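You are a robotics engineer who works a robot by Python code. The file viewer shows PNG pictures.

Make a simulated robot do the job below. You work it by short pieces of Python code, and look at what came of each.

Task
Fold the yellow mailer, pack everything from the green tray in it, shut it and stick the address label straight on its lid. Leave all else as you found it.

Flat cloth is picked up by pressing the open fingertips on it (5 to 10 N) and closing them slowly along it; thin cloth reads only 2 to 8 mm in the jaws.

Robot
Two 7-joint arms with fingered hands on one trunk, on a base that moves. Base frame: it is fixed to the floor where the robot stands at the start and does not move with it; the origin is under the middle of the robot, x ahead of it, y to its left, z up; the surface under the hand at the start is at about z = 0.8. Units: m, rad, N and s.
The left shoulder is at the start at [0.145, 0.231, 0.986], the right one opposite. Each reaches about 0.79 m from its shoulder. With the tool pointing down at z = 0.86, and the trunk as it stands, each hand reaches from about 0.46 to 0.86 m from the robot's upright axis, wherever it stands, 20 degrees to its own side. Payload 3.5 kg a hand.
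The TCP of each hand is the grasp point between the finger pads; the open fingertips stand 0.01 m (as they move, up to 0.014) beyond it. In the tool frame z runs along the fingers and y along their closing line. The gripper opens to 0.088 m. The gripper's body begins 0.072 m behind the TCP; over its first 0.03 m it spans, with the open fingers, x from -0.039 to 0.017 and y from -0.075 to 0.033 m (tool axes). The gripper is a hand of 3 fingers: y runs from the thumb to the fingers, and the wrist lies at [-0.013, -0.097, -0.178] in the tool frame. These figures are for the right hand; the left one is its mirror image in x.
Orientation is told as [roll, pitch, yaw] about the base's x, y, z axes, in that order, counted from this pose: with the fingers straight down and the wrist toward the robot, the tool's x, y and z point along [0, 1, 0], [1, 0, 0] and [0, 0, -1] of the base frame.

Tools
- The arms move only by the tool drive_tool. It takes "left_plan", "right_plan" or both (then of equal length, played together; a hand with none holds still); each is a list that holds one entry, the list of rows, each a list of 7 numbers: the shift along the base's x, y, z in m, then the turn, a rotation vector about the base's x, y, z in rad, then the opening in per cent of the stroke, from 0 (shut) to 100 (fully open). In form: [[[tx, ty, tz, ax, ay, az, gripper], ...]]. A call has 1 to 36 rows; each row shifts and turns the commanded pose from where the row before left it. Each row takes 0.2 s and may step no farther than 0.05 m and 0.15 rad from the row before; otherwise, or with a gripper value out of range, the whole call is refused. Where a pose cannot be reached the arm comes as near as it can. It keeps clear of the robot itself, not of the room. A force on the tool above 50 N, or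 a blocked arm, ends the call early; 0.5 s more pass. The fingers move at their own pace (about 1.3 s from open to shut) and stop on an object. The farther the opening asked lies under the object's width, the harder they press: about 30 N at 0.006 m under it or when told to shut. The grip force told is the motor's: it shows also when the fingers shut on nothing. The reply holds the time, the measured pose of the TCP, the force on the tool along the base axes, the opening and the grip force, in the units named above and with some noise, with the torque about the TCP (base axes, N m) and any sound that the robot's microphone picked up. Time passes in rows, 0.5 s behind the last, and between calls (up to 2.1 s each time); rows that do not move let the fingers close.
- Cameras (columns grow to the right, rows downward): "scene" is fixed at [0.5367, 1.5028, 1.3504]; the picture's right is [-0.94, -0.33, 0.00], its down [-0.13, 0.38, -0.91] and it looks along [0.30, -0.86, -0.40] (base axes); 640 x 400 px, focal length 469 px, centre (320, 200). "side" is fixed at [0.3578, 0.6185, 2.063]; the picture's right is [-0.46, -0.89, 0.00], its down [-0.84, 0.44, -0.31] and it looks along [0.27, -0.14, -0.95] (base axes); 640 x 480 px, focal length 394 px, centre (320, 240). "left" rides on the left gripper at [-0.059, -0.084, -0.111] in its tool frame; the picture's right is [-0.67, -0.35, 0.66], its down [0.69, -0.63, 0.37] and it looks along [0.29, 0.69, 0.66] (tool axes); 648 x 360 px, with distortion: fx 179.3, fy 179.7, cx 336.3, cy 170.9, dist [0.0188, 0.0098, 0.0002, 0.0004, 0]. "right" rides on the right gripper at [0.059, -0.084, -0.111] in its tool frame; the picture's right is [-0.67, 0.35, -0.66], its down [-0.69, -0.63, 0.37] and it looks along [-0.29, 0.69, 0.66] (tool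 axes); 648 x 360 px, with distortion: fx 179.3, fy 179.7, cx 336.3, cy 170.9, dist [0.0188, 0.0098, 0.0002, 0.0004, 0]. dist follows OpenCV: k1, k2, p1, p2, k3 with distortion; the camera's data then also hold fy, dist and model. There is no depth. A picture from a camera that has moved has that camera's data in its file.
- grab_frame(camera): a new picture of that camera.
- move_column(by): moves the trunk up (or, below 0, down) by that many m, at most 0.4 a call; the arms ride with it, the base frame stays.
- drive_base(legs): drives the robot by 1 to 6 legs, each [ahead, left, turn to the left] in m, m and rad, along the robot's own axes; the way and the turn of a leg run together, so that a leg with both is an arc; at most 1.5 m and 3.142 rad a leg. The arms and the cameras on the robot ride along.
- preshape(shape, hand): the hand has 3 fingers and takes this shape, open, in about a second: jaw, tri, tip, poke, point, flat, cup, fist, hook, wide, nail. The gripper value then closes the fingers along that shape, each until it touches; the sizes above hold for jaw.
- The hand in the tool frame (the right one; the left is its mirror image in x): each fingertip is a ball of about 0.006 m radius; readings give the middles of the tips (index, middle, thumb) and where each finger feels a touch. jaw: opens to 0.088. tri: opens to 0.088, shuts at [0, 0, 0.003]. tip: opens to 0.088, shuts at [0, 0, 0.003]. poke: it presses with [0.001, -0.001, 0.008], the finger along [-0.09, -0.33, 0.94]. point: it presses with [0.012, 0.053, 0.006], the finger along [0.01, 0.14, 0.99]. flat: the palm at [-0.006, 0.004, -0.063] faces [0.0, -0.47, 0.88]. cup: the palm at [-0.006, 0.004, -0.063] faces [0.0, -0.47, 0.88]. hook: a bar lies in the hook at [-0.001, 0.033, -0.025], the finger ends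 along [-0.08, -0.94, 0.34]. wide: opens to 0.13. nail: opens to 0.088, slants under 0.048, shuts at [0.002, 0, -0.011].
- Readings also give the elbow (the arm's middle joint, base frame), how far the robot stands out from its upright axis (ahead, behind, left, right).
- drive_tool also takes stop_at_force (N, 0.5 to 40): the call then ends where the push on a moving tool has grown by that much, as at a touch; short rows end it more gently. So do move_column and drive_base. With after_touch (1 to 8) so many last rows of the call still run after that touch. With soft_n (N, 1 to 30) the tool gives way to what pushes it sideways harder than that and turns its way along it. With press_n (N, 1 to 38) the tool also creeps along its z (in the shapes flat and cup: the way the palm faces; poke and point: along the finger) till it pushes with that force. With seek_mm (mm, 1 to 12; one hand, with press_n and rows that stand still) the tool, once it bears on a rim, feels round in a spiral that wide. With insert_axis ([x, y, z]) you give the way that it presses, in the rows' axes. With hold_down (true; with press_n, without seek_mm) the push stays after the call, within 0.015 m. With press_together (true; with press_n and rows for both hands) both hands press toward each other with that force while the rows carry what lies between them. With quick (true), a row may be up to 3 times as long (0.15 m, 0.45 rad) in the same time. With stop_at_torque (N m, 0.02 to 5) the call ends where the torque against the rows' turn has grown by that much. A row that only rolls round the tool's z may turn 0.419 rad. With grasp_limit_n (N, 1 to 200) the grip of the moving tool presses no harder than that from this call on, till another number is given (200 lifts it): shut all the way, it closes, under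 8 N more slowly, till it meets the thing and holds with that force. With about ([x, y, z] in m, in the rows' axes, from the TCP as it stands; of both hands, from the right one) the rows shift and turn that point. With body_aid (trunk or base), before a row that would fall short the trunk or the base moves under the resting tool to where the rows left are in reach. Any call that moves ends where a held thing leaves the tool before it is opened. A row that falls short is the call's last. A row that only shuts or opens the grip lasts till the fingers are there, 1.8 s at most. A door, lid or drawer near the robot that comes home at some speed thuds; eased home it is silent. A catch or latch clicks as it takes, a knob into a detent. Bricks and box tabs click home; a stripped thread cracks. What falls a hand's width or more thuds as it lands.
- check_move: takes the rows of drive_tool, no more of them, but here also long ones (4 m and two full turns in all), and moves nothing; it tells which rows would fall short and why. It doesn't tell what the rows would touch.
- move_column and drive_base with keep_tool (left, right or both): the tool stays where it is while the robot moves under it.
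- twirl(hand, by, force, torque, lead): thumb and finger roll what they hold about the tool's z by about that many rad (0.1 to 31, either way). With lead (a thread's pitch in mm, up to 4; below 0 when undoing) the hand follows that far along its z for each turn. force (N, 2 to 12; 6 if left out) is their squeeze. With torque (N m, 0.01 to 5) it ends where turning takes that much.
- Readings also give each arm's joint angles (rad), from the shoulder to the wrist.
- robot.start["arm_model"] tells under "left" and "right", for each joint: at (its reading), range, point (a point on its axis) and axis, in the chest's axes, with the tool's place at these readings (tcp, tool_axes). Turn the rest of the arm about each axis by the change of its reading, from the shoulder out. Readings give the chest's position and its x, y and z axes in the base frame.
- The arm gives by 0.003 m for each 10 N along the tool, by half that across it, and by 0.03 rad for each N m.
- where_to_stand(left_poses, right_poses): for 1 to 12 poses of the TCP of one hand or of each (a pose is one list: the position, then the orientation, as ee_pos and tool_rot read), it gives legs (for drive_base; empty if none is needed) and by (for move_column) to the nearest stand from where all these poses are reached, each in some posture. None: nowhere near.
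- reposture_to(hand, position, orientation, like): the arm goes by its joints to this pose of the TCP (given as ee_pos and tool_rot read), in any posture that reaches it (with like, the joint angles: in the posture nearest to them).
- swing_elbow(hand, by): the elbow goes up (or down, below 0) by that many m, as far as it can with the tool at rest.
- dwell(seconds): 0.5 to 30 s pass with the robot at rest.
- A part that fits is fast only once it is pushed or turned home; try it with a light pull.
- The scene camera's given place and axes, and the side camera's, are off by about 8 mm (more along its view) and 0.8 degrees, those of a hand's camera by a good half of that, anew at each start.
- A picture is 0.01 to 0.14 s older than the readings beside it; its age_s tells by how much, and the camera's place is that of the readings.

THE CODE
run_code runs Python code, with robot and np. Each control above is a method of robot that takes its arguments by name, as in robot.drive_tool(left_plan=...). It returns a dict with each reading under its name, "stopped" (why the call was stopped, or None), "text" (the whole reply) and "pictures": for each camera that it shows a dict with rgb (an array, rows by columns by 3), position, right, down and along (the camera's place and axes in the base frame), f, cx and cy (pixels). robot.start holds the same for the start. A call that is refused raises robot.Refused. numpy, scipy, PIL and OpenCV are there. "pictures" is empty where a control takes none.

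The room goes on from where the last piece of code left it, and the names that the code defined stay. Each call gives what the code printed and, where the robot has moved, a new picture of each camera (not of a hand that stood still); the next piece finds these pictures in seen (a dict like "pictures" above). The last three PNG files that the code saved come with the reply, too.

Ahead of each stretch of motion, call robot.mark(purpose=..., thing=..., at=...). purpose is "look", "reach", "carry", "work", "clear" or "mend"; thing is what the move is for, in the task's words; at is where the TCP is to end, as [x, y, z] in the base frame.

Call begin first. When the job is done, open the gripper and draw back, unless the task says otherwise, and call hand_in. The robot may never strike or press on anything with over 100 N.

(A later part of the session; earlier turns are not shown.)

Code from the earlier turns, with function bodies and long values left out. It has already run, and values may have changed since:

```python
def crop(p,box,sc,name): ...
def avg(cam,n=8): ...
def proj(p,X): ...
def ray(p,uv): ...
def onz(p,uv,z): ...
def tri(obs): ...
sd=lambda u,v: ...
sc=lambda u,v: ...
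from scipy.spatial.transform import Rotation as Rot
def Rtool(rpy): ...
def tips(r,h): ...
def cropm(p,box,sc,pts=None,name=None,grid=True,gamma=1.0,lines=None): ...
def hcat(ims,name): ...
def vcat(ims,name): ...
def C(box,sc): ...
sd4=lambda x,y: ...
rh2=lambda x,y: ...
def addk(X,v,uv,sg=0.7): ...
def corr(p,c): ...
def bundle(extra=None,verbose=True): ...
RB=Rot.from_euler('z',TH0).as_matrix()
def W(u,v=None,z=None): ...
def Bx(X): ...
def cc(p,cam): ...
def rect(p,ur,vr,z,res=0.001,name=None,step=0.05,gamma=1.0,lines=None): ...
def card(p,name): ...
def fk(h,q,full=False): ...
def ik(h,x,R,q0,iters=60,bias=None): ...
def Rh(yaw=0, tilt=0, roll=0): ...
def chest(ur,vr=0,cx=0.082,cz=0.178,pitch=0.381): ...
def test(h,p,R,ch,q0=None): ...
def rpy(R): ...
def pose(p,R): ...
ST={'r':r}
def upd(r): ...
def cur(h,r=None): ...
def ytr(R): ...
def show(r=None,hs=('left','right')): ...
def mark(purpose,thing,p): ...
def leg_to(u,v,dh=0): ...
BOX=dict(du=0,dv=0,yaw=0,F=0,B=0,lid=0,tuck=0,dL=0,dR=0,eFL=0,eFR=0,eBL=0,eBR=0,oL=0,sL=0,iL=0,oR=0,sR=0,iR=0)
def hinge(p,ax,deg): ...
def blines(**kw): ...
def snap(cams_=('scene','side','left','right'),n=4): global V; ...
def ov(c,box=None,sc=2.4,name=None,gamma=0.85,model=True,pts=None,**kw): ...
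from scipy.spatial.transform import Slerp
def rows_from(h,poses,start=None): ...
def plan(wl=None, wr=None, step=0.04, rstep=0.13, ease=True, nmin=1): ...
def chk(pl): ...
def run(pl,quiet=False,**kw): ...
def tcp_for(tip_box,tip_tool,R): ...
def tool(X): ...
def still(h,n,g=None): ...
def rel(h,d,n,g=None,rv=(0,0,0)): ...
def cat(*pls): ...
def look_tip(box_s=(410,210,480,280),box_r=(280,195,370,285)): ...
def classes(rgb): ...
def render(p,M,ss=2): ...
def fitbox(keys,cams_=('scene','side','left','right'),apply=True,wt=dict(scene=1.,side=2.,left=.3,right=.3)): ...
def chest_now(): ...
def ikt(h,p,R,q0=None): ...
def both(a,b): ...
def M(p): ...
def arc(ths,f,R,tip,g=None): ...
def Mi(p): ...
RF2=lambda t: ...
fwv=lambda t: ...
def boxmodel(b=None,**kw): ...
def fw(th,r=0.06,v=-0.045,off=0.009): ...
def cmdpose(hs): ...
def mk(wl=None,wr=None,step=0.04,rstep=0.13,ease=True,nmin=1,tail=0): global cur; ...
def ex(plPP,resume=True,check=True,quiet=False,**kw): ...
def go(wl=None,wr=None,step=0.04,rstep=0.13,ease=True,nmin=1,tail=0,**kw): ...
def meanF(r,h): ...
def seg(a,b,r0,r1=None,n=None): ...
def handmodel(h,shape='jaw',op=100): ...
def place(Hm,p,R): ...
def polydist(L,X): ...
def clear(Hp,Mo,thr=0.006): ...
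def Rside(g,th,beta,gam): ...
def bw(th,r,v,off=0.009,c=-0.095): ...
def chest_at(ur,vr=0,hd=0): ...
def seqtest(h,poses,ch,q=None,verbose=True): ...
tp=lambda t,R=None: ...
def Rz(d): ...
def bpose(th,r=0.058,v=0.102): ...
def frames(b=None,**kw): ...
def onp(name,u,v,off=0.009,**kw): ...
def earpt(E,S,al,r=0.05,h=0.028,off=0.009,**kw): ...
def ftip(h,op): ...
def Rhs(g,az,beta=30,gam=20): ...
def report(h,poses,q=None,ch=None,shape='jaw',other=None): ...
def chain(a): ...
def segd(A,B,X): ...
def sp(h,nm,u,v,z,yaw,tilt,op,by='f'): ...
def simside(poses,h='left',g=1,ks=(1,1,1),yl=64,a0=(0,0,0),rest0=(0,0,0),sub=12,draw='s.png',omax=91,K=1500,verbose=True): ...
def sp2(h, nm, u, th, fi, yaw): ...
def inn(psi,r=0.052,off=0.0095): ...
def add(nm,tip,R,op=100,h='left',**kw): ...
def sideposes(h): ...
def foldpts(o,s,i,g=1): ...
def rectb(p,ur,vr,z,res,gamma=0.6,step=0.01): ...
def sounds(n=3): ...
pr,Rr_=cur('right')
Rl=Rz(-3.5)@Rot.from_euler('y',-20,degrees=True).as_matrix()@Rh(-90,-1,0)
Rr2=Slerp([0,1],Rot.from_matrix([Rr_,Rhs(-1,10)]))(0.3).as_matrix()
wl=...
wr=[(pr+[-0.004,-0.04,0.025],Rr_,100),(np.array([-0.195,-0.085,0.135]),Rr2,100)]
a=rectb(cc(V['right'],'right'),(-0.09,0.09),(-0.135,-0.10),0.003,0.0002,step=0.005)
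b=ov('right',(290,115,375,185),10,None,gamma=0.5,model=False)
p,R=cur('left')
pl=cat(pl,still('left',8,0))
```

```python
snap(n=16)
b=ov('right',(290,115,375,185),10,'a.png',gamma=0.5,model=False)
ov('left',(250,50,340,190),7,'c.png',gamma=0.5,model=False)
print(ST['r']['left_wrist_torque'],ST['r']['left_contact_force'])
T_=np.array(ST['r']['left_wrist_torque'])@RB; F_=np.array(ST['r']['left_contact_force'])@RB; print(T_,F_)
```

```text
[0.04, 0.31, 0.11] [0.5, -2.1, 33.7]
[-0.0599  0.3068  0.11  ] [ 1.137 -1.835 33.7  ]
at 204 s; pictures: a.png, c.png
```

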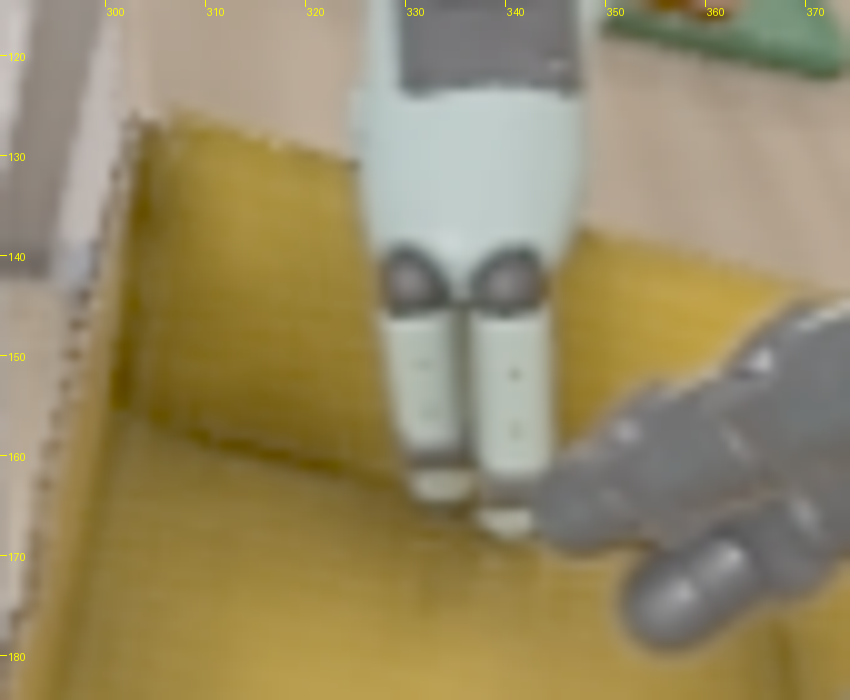

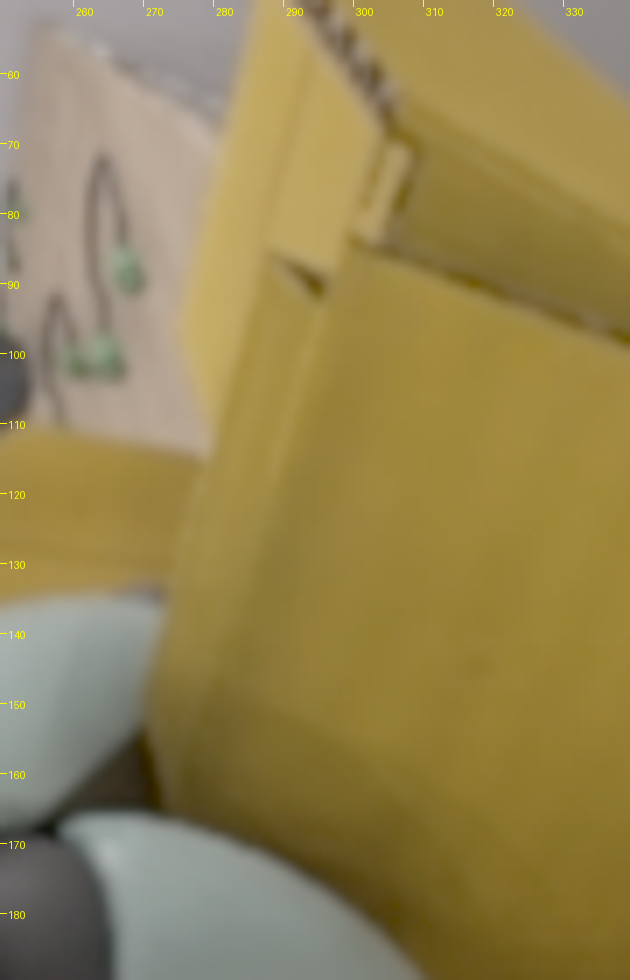

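```python
fitbox(['du','dv','yaw','B','lid'])
p,R=cur('left'); Pp=p+Rz(BOX['yaw'])@np.array([-0.030,0,0.066]); ax=Rz(BOX['yaw'])@np.array([0,1.,0])
rows=[]; pp=p.copy(); n=6
for k in range(n):
    Q=Rot.from_rotvec(ax*np.radians(-16/n)); pn=Pp+Q.apply(pp-Pp)
    rows.append([*map(float,RB@(pn-pp)),*map(float,RB@Q.as_rotvec()),0]); pp=pn
print(pp); Rn=Rot.from_rotvec(ax*np.radians(-16)).as_matrix()@R
report('left',[('roll',pp,Rn,12,dict(sL=80,iL=100))],other=place(handmodel('right','jaw',100),*cur('right')))
mark('work','mailer left inner wall (press top down)',pp)
r=run(cat({'left':rows},still('left',4,0)),press_n=36,insert_axis=[0,0,-1])
T_=np.array(r['left_wrist_torque'])@RB; print('torque',T_)
snap(n=12)
b=ov('right',(290,115,375,185),10,'a.png',gamma=0.5,model=False)
ov('left',(200,40,340,190),6,'c.png',gamma=0.5,model=False)
```

```text
fit {'du': -0.1372, 'dv': -0.0054, 'yaw': -10.5446, 'B': 84.2944, 'lid': 0.965} cost 2915 -> 2694
[-0.1002  0.1087  0.0242]
roll p [-0.1    0.109  0.024] e 0.0 [ 0.7   0.85 -0.46  1.94  1.44 -1.16 -0.69] elb [-0.37  0.42  0.11] m 0.58 {'index-eBL': 2, 'index-iL': 1, 'index-table': 14, 'middle-eBL': 2, 'middle-iL': 1, 'thumb-oL': -1, 'thumb-sL': -1, 'palm-eFL': -1, 'palm-oL': -1, 'palm-sL': -5, 'palm-iL': -5}  hands 131
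HEARD call heard: click, click
t 206.6 stopped: None | base [-0.6583  0.0204] -0.098 chest z 1.0851 [-0.166, 0.288]
  left jaw p [-0.105   0.1123  0.0161] ytr [-96.7  -0.1  34. ] F [-7.3  3.2 36.6] w 0.0125 gf 8.0 elbow [-0.37  0.42  0.11] q [ 0.71  0.85 -0.48  1.92  1.46 -1.18 -0.68]
     tips [[-0.1099, 0.1034, 0.011], [-0.0977, 0.1001, 0.0192], [-0.1052, 0.122, 0.0128]]
  >> left_mean force: [-5.8, 5.5, 36.59]
  >> left_touch: [[-0.0051, 0.0046, 0.0033], -, [-0.0089, -0.0139, -0.0723]]
  >> right_mean force: [0.11, -0.01, -0.06]
  >> left joints allow a turn about the tool's z of: [4.712, -1.396]
  >> heard: click, click
torque [0.561 1.704 0.09 ]
at 207 s; pictures: scene, left, side, a.png, c.png
```

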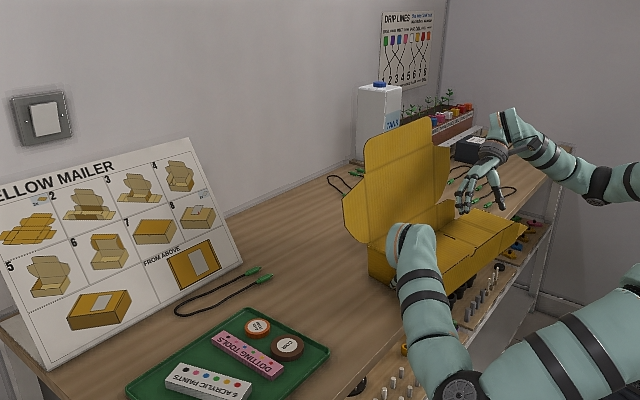

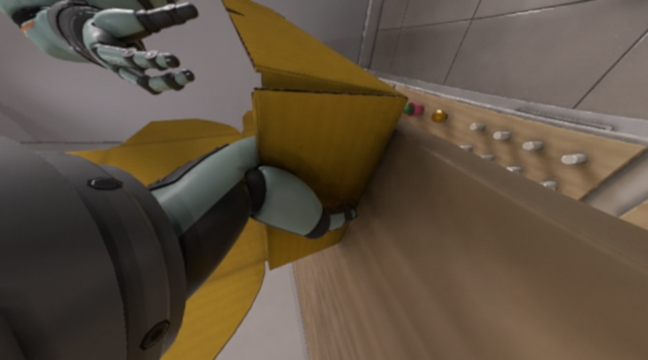

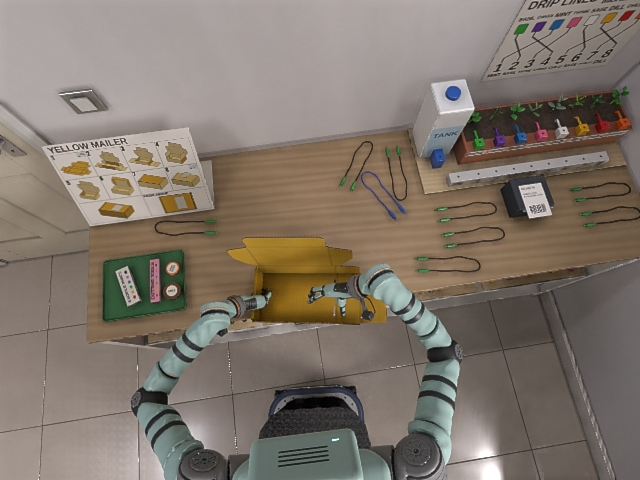

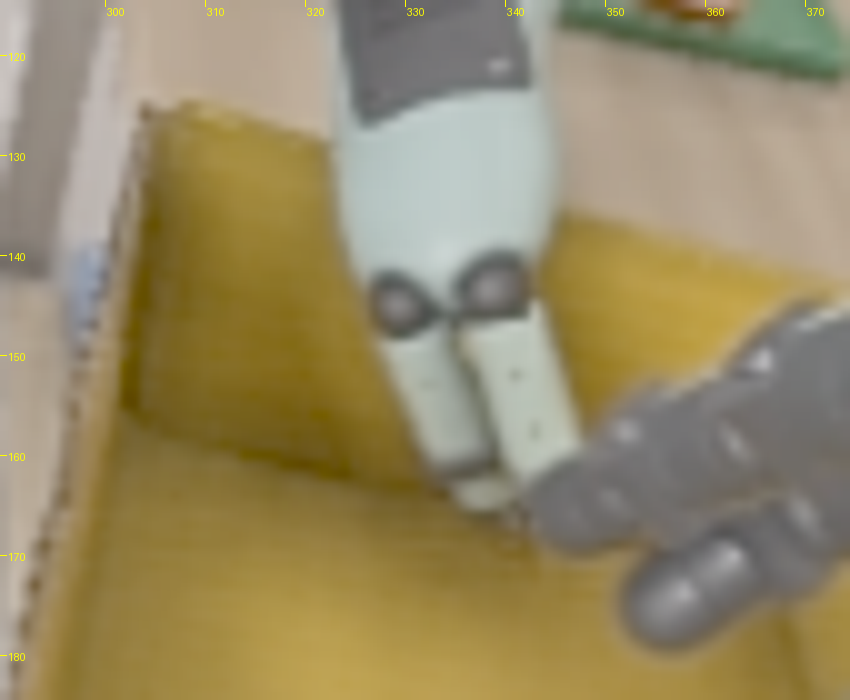

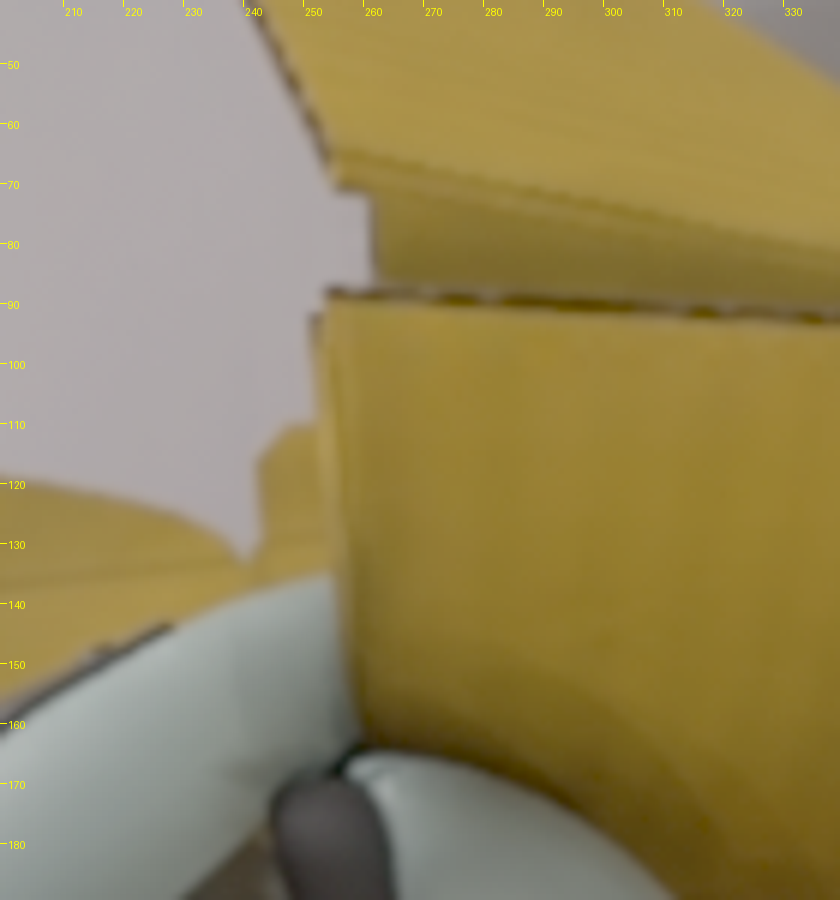

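```python
BOX.update(oL=90,sL=90,iL=90,F=85,B=85)
p,R=cur('left'); Rhold=Rz(BOX['yaw'])@Rh(-90,-3,0); S_=Slerp([0,1],Rot.from_matrix([R,Rhold]))
PL=[('unload',p+[0,0,0.001],R,5,{}),('a',M((0.014,0.1215,0.023)),S_(0.25).as_matrix(),30,{}),('b',M((0.014,0.1215,0.024)),S_(0.65).as_matrix(),70,{}),('c',M((0.015,0.121,0.0185)),Rhold,100,{})]
report('left',PL)
pr,Rr_=cur('right'); Re=Rhs(-1,0); S2=Slerp([0,1],Rot.from_matrix([Rr_,Re])); P=[]
P.append(('r0',pr+[0,-0.01,0.003],S2(0.05).as_matrix(),100,{}))
add('r1',M((0.01,-0.14,0.115)),S2(0.35).as_matrix(),h='right')
add('r2',M((0.045,-0.215,0.09)),S2(0.75).as_matrix(),h='right')
add('r3',M((0.095,-0.228,0.05)),Re,h='right')
q=report('right',P,other=place(handmodel('left','jaw',100),PL[-1][1],Rhold))
PE=[]; P0=P; P=PE
add('in',M((0.104,-0.185,0.038)),Re,h='right')
for al,B in((0,85),(30,88),(60,88),(90,85),(115,83),(136,83)): add('B%d'%al,earpt('B','R',al,B=B,off=0.0105),Re,h='right',eBR=al,B=B)
add('out',M((-0.015,-0.195,0.040)),Rhs(-1,10),h='right',eBR=65); add('out2',M((-0.085,-0.220,0.038)),Rhs(-1,20),h='right',eBR=65); add('out3',M((-0.108,-0.195,0.036)),Rhs(-1,25),h='right',eBR=65)
for al,Fa,az in((-10,85,28),(25,88,28),(60,88,20),(90,85,10),(115,84,2),(137,84,0)): add('F%d'%al,earpt('F','R',al,F=Fa,off=0.0105),Rhs(-1,az),h='right',eFR=max(al,0),F=Fa,eBR=65)
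q=report('right',PE,q=q,other=place(handmodel('left','jaw',100),PL[-1][1],Rhold))
q=report('right',[(*x,dict(oR=0)) for x in sideposes('right')[:4]],q=q); q=report('right',[(*x,dict(oR=90,sR=90,iR=90,eFR=90,eBR=90)) for x in sideposes('right')[4:]],q=q,other=place(handmodel('left','jaw',100),PL[-1][1],Rhold))
```

```text
unload p [-0.105  0.112  0.017] e 0.0 [ 0.71  0.85 -0.48  1.92  1.46 -1.18 -0.67] elb [-0.37  0.42  0.11] m 0.59 {'index-base': 2, 'index-eBL': -4, 'index-oL': 2, 'index-iL': -5, 'index-table': 7, 'middle-eBL': -4, 'middle-oL': 1, 'middle-iL': -6, 'middle-table': 14, 'thumb-oL': 0, 'thumb-sL': 2, 'thumb-table': 10, 'palm-eFL': -6, 'palm-oL': -7, 'palm-sL': -10, 'palm-iL': -10} 
a p [-0.101  0.111  0.023] e 0.0 [ 0.83  0.87 -0.53  1.83  1.65 -1.3  -0.61] elb [-0.35  0.42  0.13] m 0.69 {'index-table': 13, 'palm-sL': 1, 'palm-iL': 1} 
b p [-0.101  0.111  0.024] e 0.0 [ 0.99  0.86 -0.63  1.64  1.92 -1.49 -0.54] elb [-0.32  0.4   0.16] m 0.87 {'index-table': 14, 'middle-table': 15} 
c p [-0.1    0.111  0.018] e 0.0 [ 1.11  0.81 -0.72  1.43  2.13 -1.65 -0.5 ] elb [-0.29  0.37  0.17] m 0.73 {'index-base': 3, 'index-table': 8, 'middle-base': 2, 'middle-table': 7, 'thumb-table': 14} 
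r0 p [-0.198 -0.096  0.141] e 0.0 [ 1.01  0.7  -0.37  1.77  2.18 -1.76  0.58] elb [-0.38 -0.39  0.14] m 0.68 {}  hands 142
r1 p [-0.189 -0.179  0.115] e 0.0 [ 0.82  0.81 -0.24  1.65  2.34 -1.72  0.54] elb [-0.43 -0.43  0.12] m 0.52 {}  hands 205
r2 p [-0.176 -0.249  0.096] e 0.0 [ 0.68  0.87 -0.15  1.47  2.48 -1.65  0.62] elb [-0.47 -0.45  0.12] m 0.39 {}  hands 275
r3 p [-0.131 -0.264  0.061] e 0.0 [ 0.74  0.79 -0.18  1.21  2.47 -1.6   0.64] elb [-0.45 -0.43  0.11] m 0.4 {}  hands 294
in p [-0.114 -0.223  0.049] e 0.0 [ 0.77  0.71 -0.22  1.2   2.37 -1.52  0.63] elb [-0.43 -0.41  0.1 ] m 0.49 {}  hands 255
B0 p [-0.123 -0.206  0.041] e 0.0 [ 0.73  0.69 -0.23  1.27  2.33 -1.47  0.64] elb [-0.44 -0.4   0.09] m 0.54 {'index-eBR': 3, 'middle-eBR': 3}  hands 236
B30 p [-0.15  -0.199  0.043] e 0.0 [ 0.64  0.72 -0.21  1.43  2.3  -1.41  0.68] elb [-0.47 -0.41  0.08] m 0.56 {'index-eBR': 2}  hands 227
B60 p [-0.169 -0.181  0.043] e 0.0 [ 0.58  0.72 -0.22  1.55  2.25 -1.35  0.72] elb [-0.48 -0.42  0.07] m 0.62 {'index-eBR': 2}  hands 209
B90 p [-0.175 -0.156  0.046] e 0.0 [ 0.58  0.7  -0.25  1.62  2.17 -1.29  0.76] elb [-0.48 -0.41  0.07] m 0.69 {'index-eBR': 1}  hands 184
B115 p [-0.169 -0.134  0.048] e 0.0 [ 0.6   0.67 -0.28  1.63  2.12 -1.25  0.79] elb [-0.47 -0.4   0.06] m 0.74 {'index-eBR': 2}  hands 163
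B136 p [-0.159 -0.119  0.047] e 0.0 [ 0.64  0.63 -0.31  1.6   2.08 -1.24  0.8 ] elb [-0.46 -0.39  0.06] m 0.78 {'index-eBR': 1}  hands 147
out p [-0.235 -0.203  0.051] e 0.0 [ 0.25  0.83 -0.09  1.92  2.11 -1.12  0.81] elb [-0.58 -0.45  0.07] m 0.59 {}  hands 249
out2 p [-0.309 -0.206  0.049] e 0.0 [-0.12  0.84  0.05  2.24  1.9  -0.89  0.87] elb [-0.68 -0.45  0.08] m 0.27 {}  hands 288
out3 p [-0.327 -0.173  0.047] e 0.0 [-0.2   0.78 -0.02  2.39  1.57 -0.78  1.05] elb [-0.7  -0.43  0.07] m 0.12 {}  hands 273
F-10 p [-0.315 -0.145  0.04 ] e 0.0 [-0.14  0.68 -0.13  2.41  1.3  -0.79  1.24] elb [-0.69 -0.41  0.05] m 0.1 {}  hands 244
F25 p [-0.284 -0.153  0.043] e 0.0 [-0.03  0.7  -0.13  2.33  1.34 -0.81  1.26] elb [-0.66 -0.42  0.04] m 0.18 {'index-eFR': 1}  hands 234
F60 p [-0.255 -0.149  0.043] e 0.0 [ 0.15  0.8  -0.2   2.18  1.59 -0.81  1.1 ] elb [-0.61 -0.44  0.06] m 0.34 {'index-eFR': 1}  hands 212
F90 p [-0.24  -0.136  0.046] e 0.0 [ 0.32  0.83 -0.29  2.03  1.86 -0.9   0.92] elb [-0.56 -0.44  0.07] m 0.48 {'index-eFR': 1}  hands 187
F115 p [-0.235 -0.121  0.047] e 0.0 [ 0.43  0.81 -0.35  1.94  2.02 -1.01  0.83] elb [-0.53 -0.44  0.07] m 0.58 {'index-eFR': 2}  hands 166
F137 p [-0.239 -0.103  0.046] e 0.0 [ 0.46  0.79 -0.39  1.94  1.99 -1.01  0.85] elb [-0.52 -0.43  0.07] m 0.57 {'index-eFR': 3, 'middle-eFR': 4}  hands 151
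under p [-0.256 -0.254 -0.063] e 0.0 [ 0.02  0.21  0.27  1.53  2.63 -1.45 -1.46] elb [-0.65 -0.3  -0.02] m 0.23 {} 
l1 p [-0.254 -0.247 -0.023] e 0.0 [-0.01  0.22  0.26  1.7   2.56 -1.34 -1.38] elb [-0.66 -0.3  -0.02] m 0.3 {'index-iR': 2, 'middle-iR': 1} 
l2 p [-0.247 -0.225  0.015] e 0.0 [-0.02  0.22  0.22  1.86  2.45 -1.2  -1.3 ] elb [-0.66 -0.29 -0.02] m 0.42 {} 
l3 p [-0.232 -0.198  0.048] e 0.0 [ 0.02  0.19  0.18  1.94  2.35 -1.1  -1.26] elb [-0.64 -0.29 -0.02] m 0.52 {'thumb-iR': 3} 
l4 t74 o64 p [-0.211 -0.171  0.07 ] e 0.0 [ 0.09  0.14  0.13  1.95  2.27 -1.03 -1.25] elb [-0.62 -0.27 -0.02] m 0.54 {}  hands 231
l5 t75 o75 p [-0.197 -0.149  0.085] e 0.0 [ 0.15  0.14  0.09  1.95  2.22 -0.99 -1.22] elb [-0.6  -0.27 -0.02] m 0.54 {}  hands 211
l6 t69 o85 p [-0.185 -0.125  0.095] e 0.0 [ 0.24  0.24  0.    1.96  2.09 -0.92 -1.05] elb [-0.57 -0.3  -0.02] m 0.55 {}  hands 186
t1 t54 o88 p [-0.176 -0.109  0.094] e 0.0 [ 0.43  0.5  -0.14  1.93  1.98 -0.95 -0.72] elb [-0.52 -0.37  0.02] m 0.58 {'thumb-oR': 3}  hands 158
t2 t32 o81 p [-0.164 -0.1    0.081] e 0.0 [ 0.73  0.71 -0.36  1.8   2.01 -1.18 -0.46] elb [-0.44 -0.41  0.09] m 0.71 {'thumb-oR': 2}  hands 129
t3 t12 o69 p [-0.157 -0.1    0.065] e 0.0 [ 0.99  0.77 -0.59  1.71  2.   -1.39 -0.27] elb [-0.39 -0.4   0.14] m 0.8 {'thumb-oR': 2, 'thumb-sR': 4}  hands 119
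t4 t3 o53 p [-0.158 -0.105  0.05 ] e 0.0 [ 1.08  0.78 -0.7   1.7   1.95 -1.47 -0.15] elb [-0.37 -0.4   0.16] m 0.81 {'thumb-oR': 1, 'thumb-sR': 3}  hands 120
t5 t-1 o34 p [-0.159 -0.113  0.04 ] e 0.0 [ 1.11  0.78 -0.74  1.69  1.93 -1.51 -0.11] elb [-0.37 -0.4   0.17] m 0.82 {'thumb-oR': 1, 'thumb-sR': 3}  hands 124
t6 t-2 o16 p [-0.161 -0.121  0.036] e 0.0 [ 1.1   0.8  -0.74  1.7   1.93 -1.51 -0.12] elb [-0.37 -0.4   0.16] m 0.82 {'index-iR': 4, 'middle-iR': 4, 'thumb-oR': 1}  hands 132
at 207 s; pictures: none, as the robot has not moved
```

```python
wl=[(p,R,op) for nm,p,R,op,kw in PL]; wr=[(p,R,op) for nm,p,R,op,kw in P0]
mark('reach','mailer floor (hold) and back-right ear',wr[-1][0])
r=go(wl=wl,wr=wr,step=0.025,rstep=0.09,grasp_limit_n=200)
snap(n=6); fitbox(['du','dv','yaw','B','lid'])
ov('scene',(330,110,550,330),4.3,'a.png'); ov('side',(220,220,420,350),5,'b.png')
```

```text
t 210.6 stopped: None | base [-0.6582  0.0204] -0.098 chest z 1.0854 [-0.166, 0.288]
  left jaw p [-0.1004  0.111   0.0175] ytr [-100.9   -2.8    1.9] F [-0.2 -0.3 -0.1] w 0.0846 gf 0.1 elbow [-0.3   0.39  0.17] q [ 1.09  0.84 -0.7   1.5   2.1  -1.62 -0.5 ]
     tips [[-0.1141, 0.0636, 0.0134], [-0.1011, 0.0602, 0.0124], [-0.0906, 0.1605, 0.0191]]
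  right jaw p [-0.1293 -0.2632  0.0598] ytr [ -9.9 -29.5  70.1] F [ 0.3 -0.1  0.3] w 0.0848 gf 0.1 elbow [-0.45 -0.43  0.11] q [ 0.72  0.79 -0.16  1.23  2.46 -1.6   0.65]
     tips [[-0.0827, -0.2439, 0.0563], [-0.0843, -0.2485, 0.0414], [-0.1767, -0.2776, 0.0675]]
  >> left joints allow a turn about the tool's z of: [3.665, -2.443]
  >> right joints allow a turn about the tool's z of: [1.745, -0.873]
fit {'du': -0.1459, 'dv': -0.0028, 'yaw': -17.8871, 'B': 87.063, 'lid': -1.6894} cost 13881 -> 2708
at 211 s; pictures: scene, right, left, side, a.png, b.png
```

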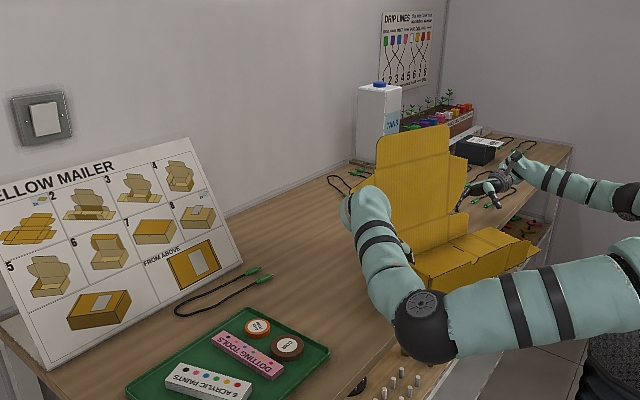

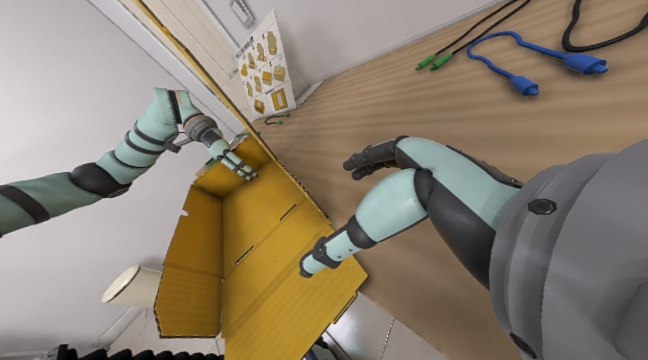

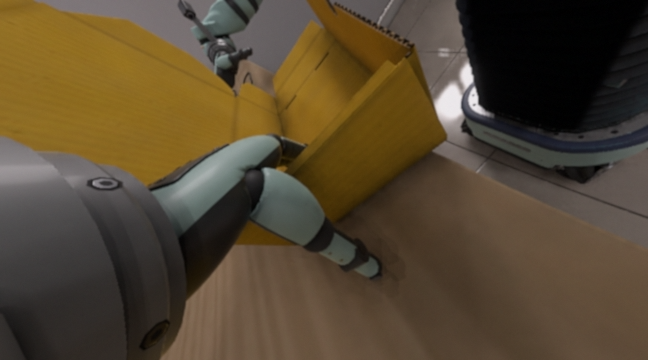

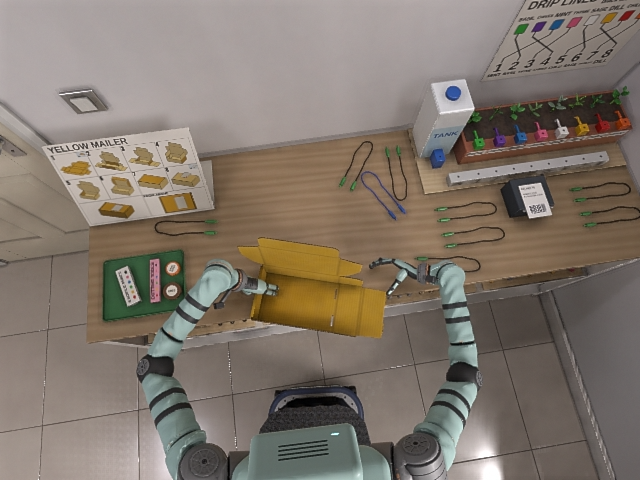

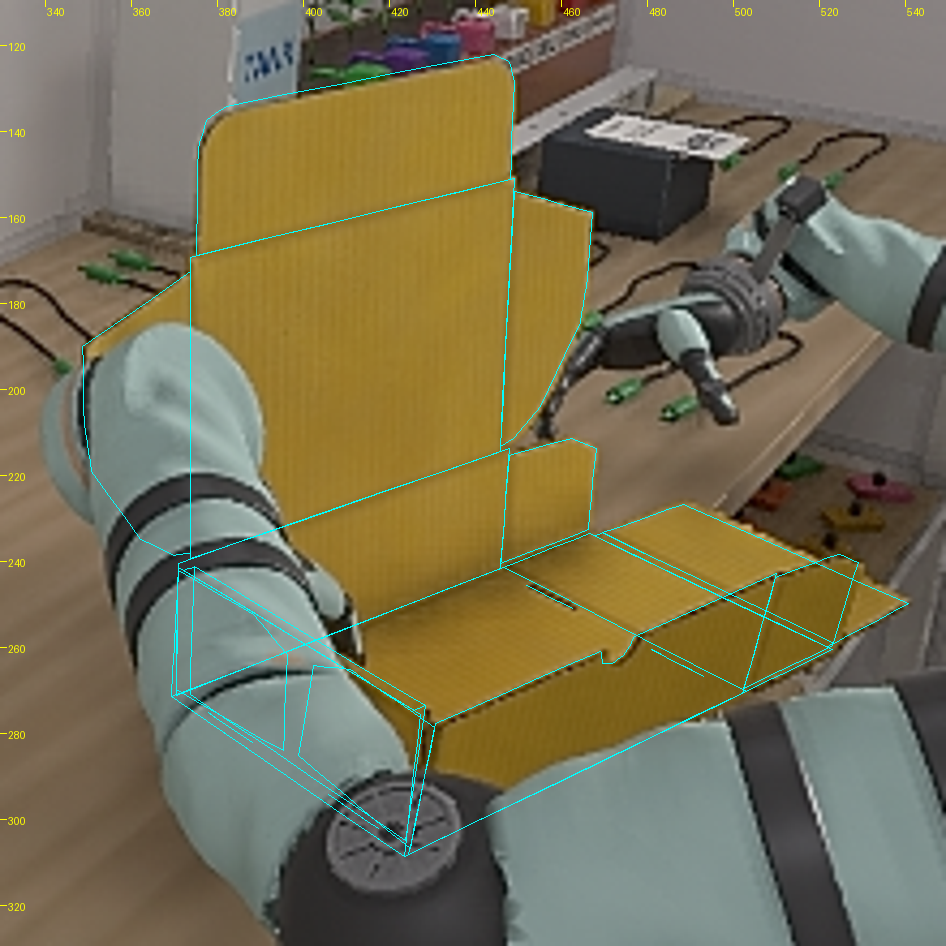

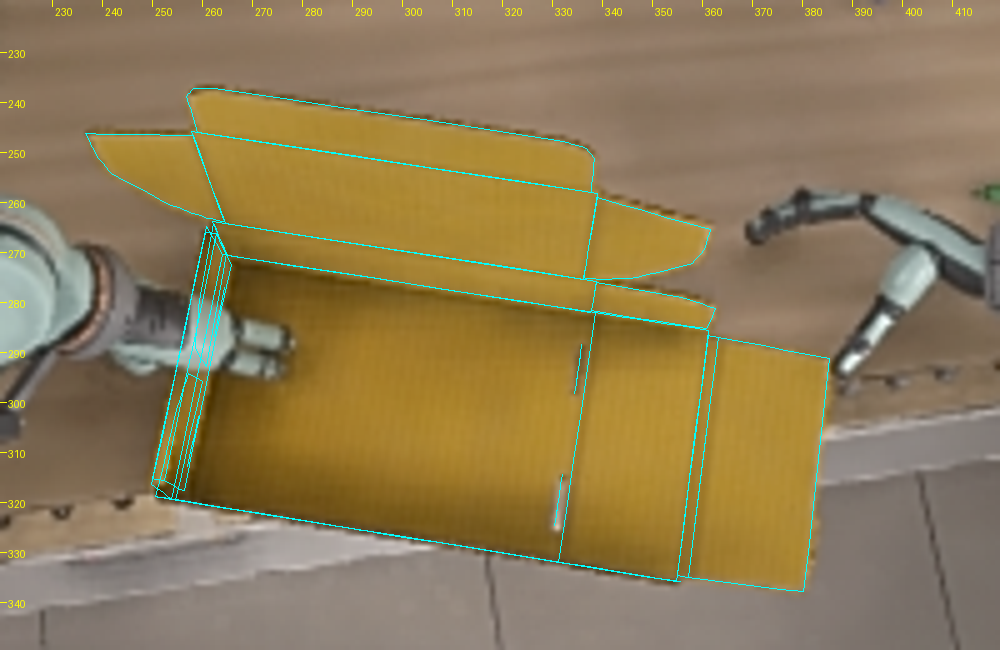

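```python
TH=np.array([0,-0.05,0.001])
Re=Rz(-6)@Rside(-1,90,26,20); Pk=[]
for nm,t,kw in (('in',(-0.163,-0.212,0.056),{}),('touch',(-0.138,-0.202,0.052),{}),('mid',(-0.10,-0.200,0.052),dict(yaw=-11,du=-0.131,dv=-0.005)),('end',(-0.064,-0.198,0.052),dict(yaw=-5,du=-0.119,dv=-0.007))):
    Pk.append((nm,tcp_for(t,TH,Re),Re,100,kw))
report('right',Pk)
mark('mend','mailer (push its right end back onto the table)',Pk[-1][1])
r=go(wr=[(p,R,op) for nm,p,R,op,kw in Pk],step=0.016,rstep=0.06)
snap(n=6); BOX.update(yaw=-6,du=-0.12); fitbox(['du','dv','yaw','B','lid'])
ov('scene',(330,110,550,330),4.3,'a.png'); ov('side',(220,220,420,350),5,'b.png')
```

```text
in p [-0.116 -0.197  0.049] e 0.0 [ 0.74  0.68 -0.22  1.3   2.3  -1.46  0.65] elb [-0.43 -0.4   0.09] m 0.56 {} 
touch p [-0.091 -0.187  0.045] e 0.0 [ 0.83  0.63 -0.24  1.17  2.29 -1.48  0.61] elb [-0.41 -0.39  0.09] m 0.57 {'thumb-eBR': -6} 
mid p [-0.053 -0.185  0.045] e 0.0 [ 0.98  0.56 -0.25  0.9   2.31 -1.54  0.52] elb [-0.37 -0.36  0.11] m 0.56 {'thumb-eBR': -5} 
end p [-0.017 -0.183  0.045] e 0.0 [ 1.21  0.48 -0.24  0.46  2.33 -1.63  0.36] elb [-0.32 -0.32  0.16] m 0.42 {'thumb-eBR': -5} 
t 213.7 stopped: None | base [-0.6582  0.0204] -0.098 chest z 1.0853 [-0.166, 0.288]
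  right jaw p [-0.0147 -0.183   0.0432] ytr [ -6.4 -26.1  70.1] F [-1.2 -0.6  0.2] w 0.0798 gf 0.2 elbow [-0.33 -0.32  0.17] q [ 1.24  0.47 -0.23  0.4   2.33 -1.63  0.33]
     tips [[0.0318, -0.1635, 0.0406], [0.0306, -0.1682, 0.0257], [-0.0623, -0.1975, 0.0499]]
  >> right joints allow a turn about the tool's z of: [0.873, 0.0]
fit {'du': -0.1237, 'dv': -0.0032, 'yaw': -3.2198, 'B': 85.4772, 'lid': 0.1145} cost 6113 -> 3023
at 214 s; pictures: scene, right, side, a.png, b.png
```

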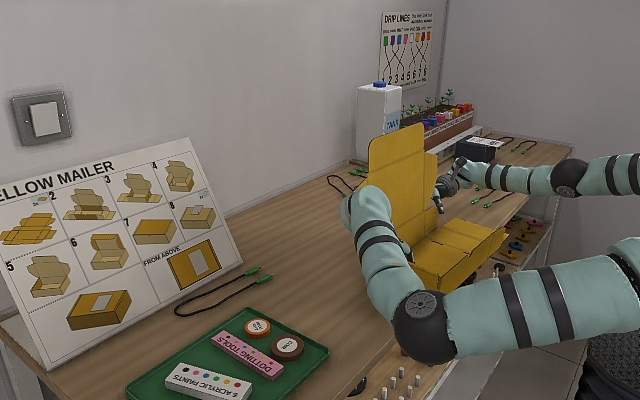

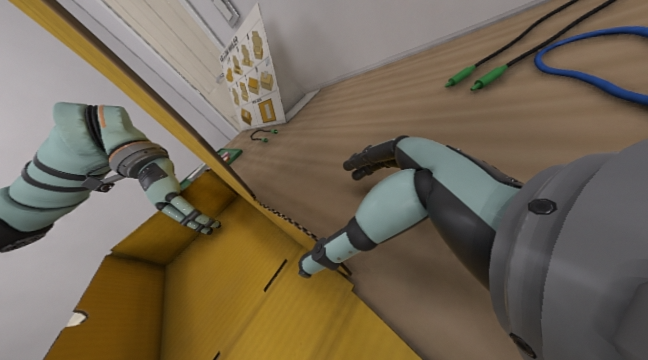

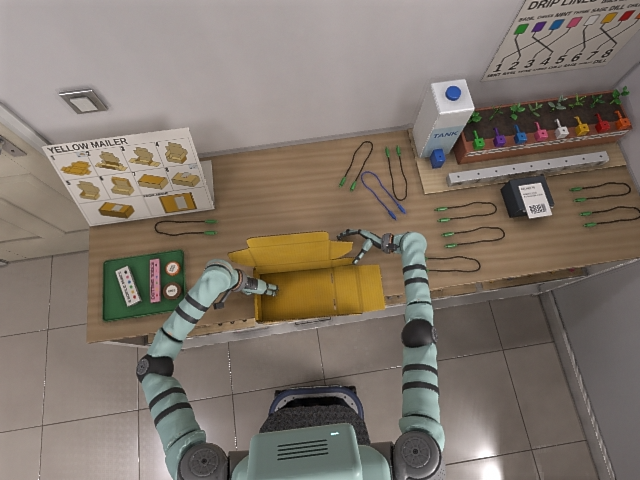

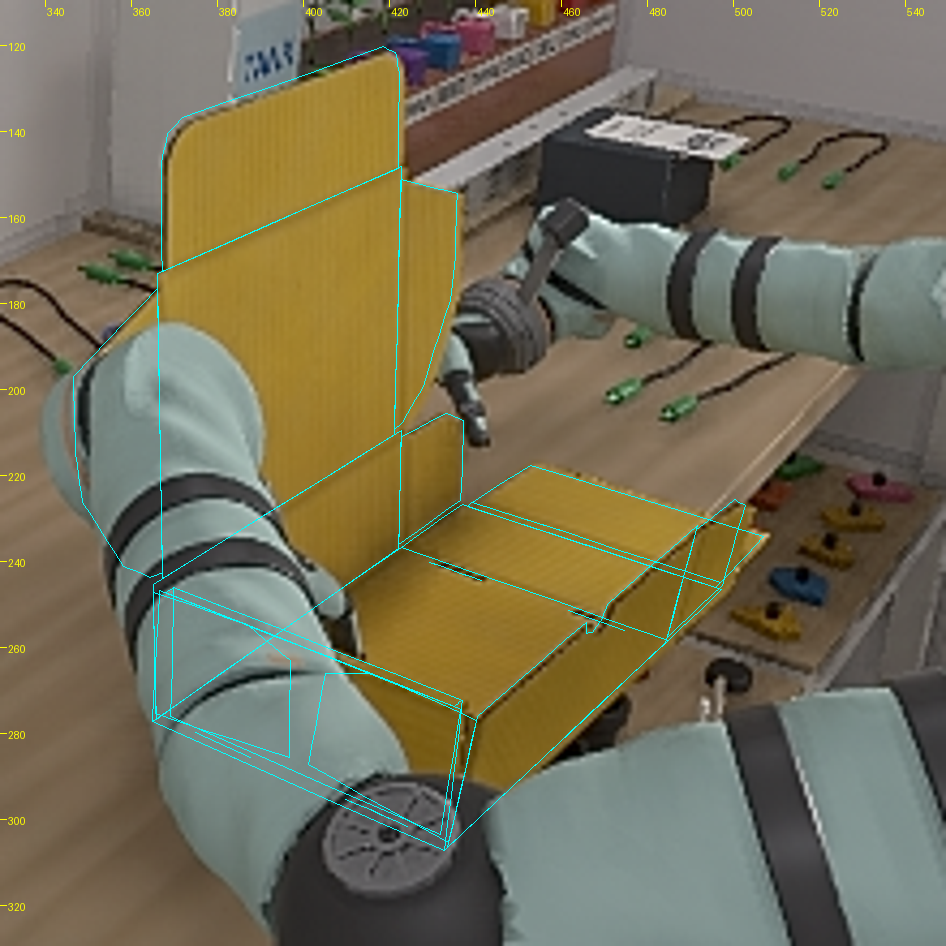

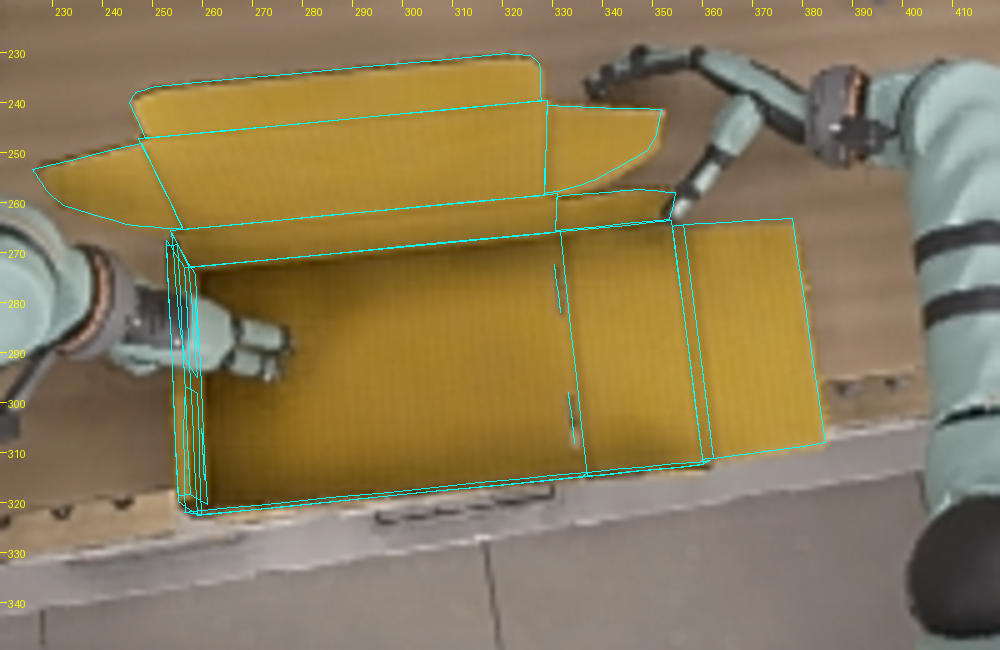

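```python
mark('work','mailer floor (hold down)',cur('left')[0]-[0,0,0.006])
r=run(still('left',5),press_n=26,hold_down=True)
Re=Rhs(-1,0); P=[]
add('in',M((0.108,-0.170,0.035)),Re,h='right')
for al,B in((5,85),(30,88),(60,88),(90,85),(115,84),(137,84)): add('B%d'%al,earpt('B','R',al,B=B,off=0.0105),Re,h='right',eBR=al,B=B)
wr=[(p,R,op) for nm,p,R,op,kw in P]
mark('work','mailer back-right ear',wr[-1][0])
r=go(wr=wr,step=0.018,rstep=0.1,tail=3)
snap(n=4); BOX['eBR']=135
ov('scene',(330,110,550,330),4.3,'a.png'); ov('side',(220,220,420,350),5,'b.png')
```

```text
t 215.6 stopped: None | base [-0.6583  0.0204] -0.098 chest z 1.0852 [-0.166, 0.288]
  left jaw p [-0.0996  0.1119  0.0118] ytr [-100.7   -0.4    2.6] F [-0.8  6.2 26.5] w 0.0844 gf 0.0 elbow [-0.3   0.39  0.16] q [ 1.05  0.82 -0.68  1.47  2.1  -1.59 -0.56]
     tips [[-0.1132, 0.0644, 0.0097], [-0.1003, 0.0619, 0.0102], [-0.0898, 0.1614, 0.0113]]
  >> left_mean force: [0.41, 2.97, 16.7]
  >> left_still pressing with: 26
  >> left_touch: [-, [0.0053, 0.0523, 0.0089], -]
  >> right_mean force: [-0.11, -0.22, -0.09]
  >> left joints allow a turn about the tool's z of: [3.491, -2.443]
t 220.1 stopped: None | base [-0.6583  0.0204] -0.098 chest z 1.0844 [-0.166, 0.288]
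  right jaw p [-0.133  -0.1173  0.045 ] ytr [ -3.2 -30.3  69.9] F [-1.  -0.9  1. ] w 0.0807 gf 0.1 elbow [-0.42 -0.36  0.08] q [ 0.79  0.54 -0.28  1.34  2.21 -1.48  0.72]
     tips [[-0.0922, -0.0933, 0.04], [-0.0911, -0.0961, 0.0271], [-0.1782, -0.1376, 0.0529]]
  >> left_mean force: [-0.18, 6.48, 24.72]
  >> left_still pressing with: 26
  >> left_touch: [-, [0.006, 0.053, 0.0089], -]
  >> right_mean force: [-0.78, -0.45, -0.3]
  >> right_touch: [-, [-0.0081, 0.061, -0.0097], -]
  >> right joints allow a turn about the tool's z of: [1.92, -1.047]
at 225 s; pictures: scene, right, left, side, a.png, b.png
```

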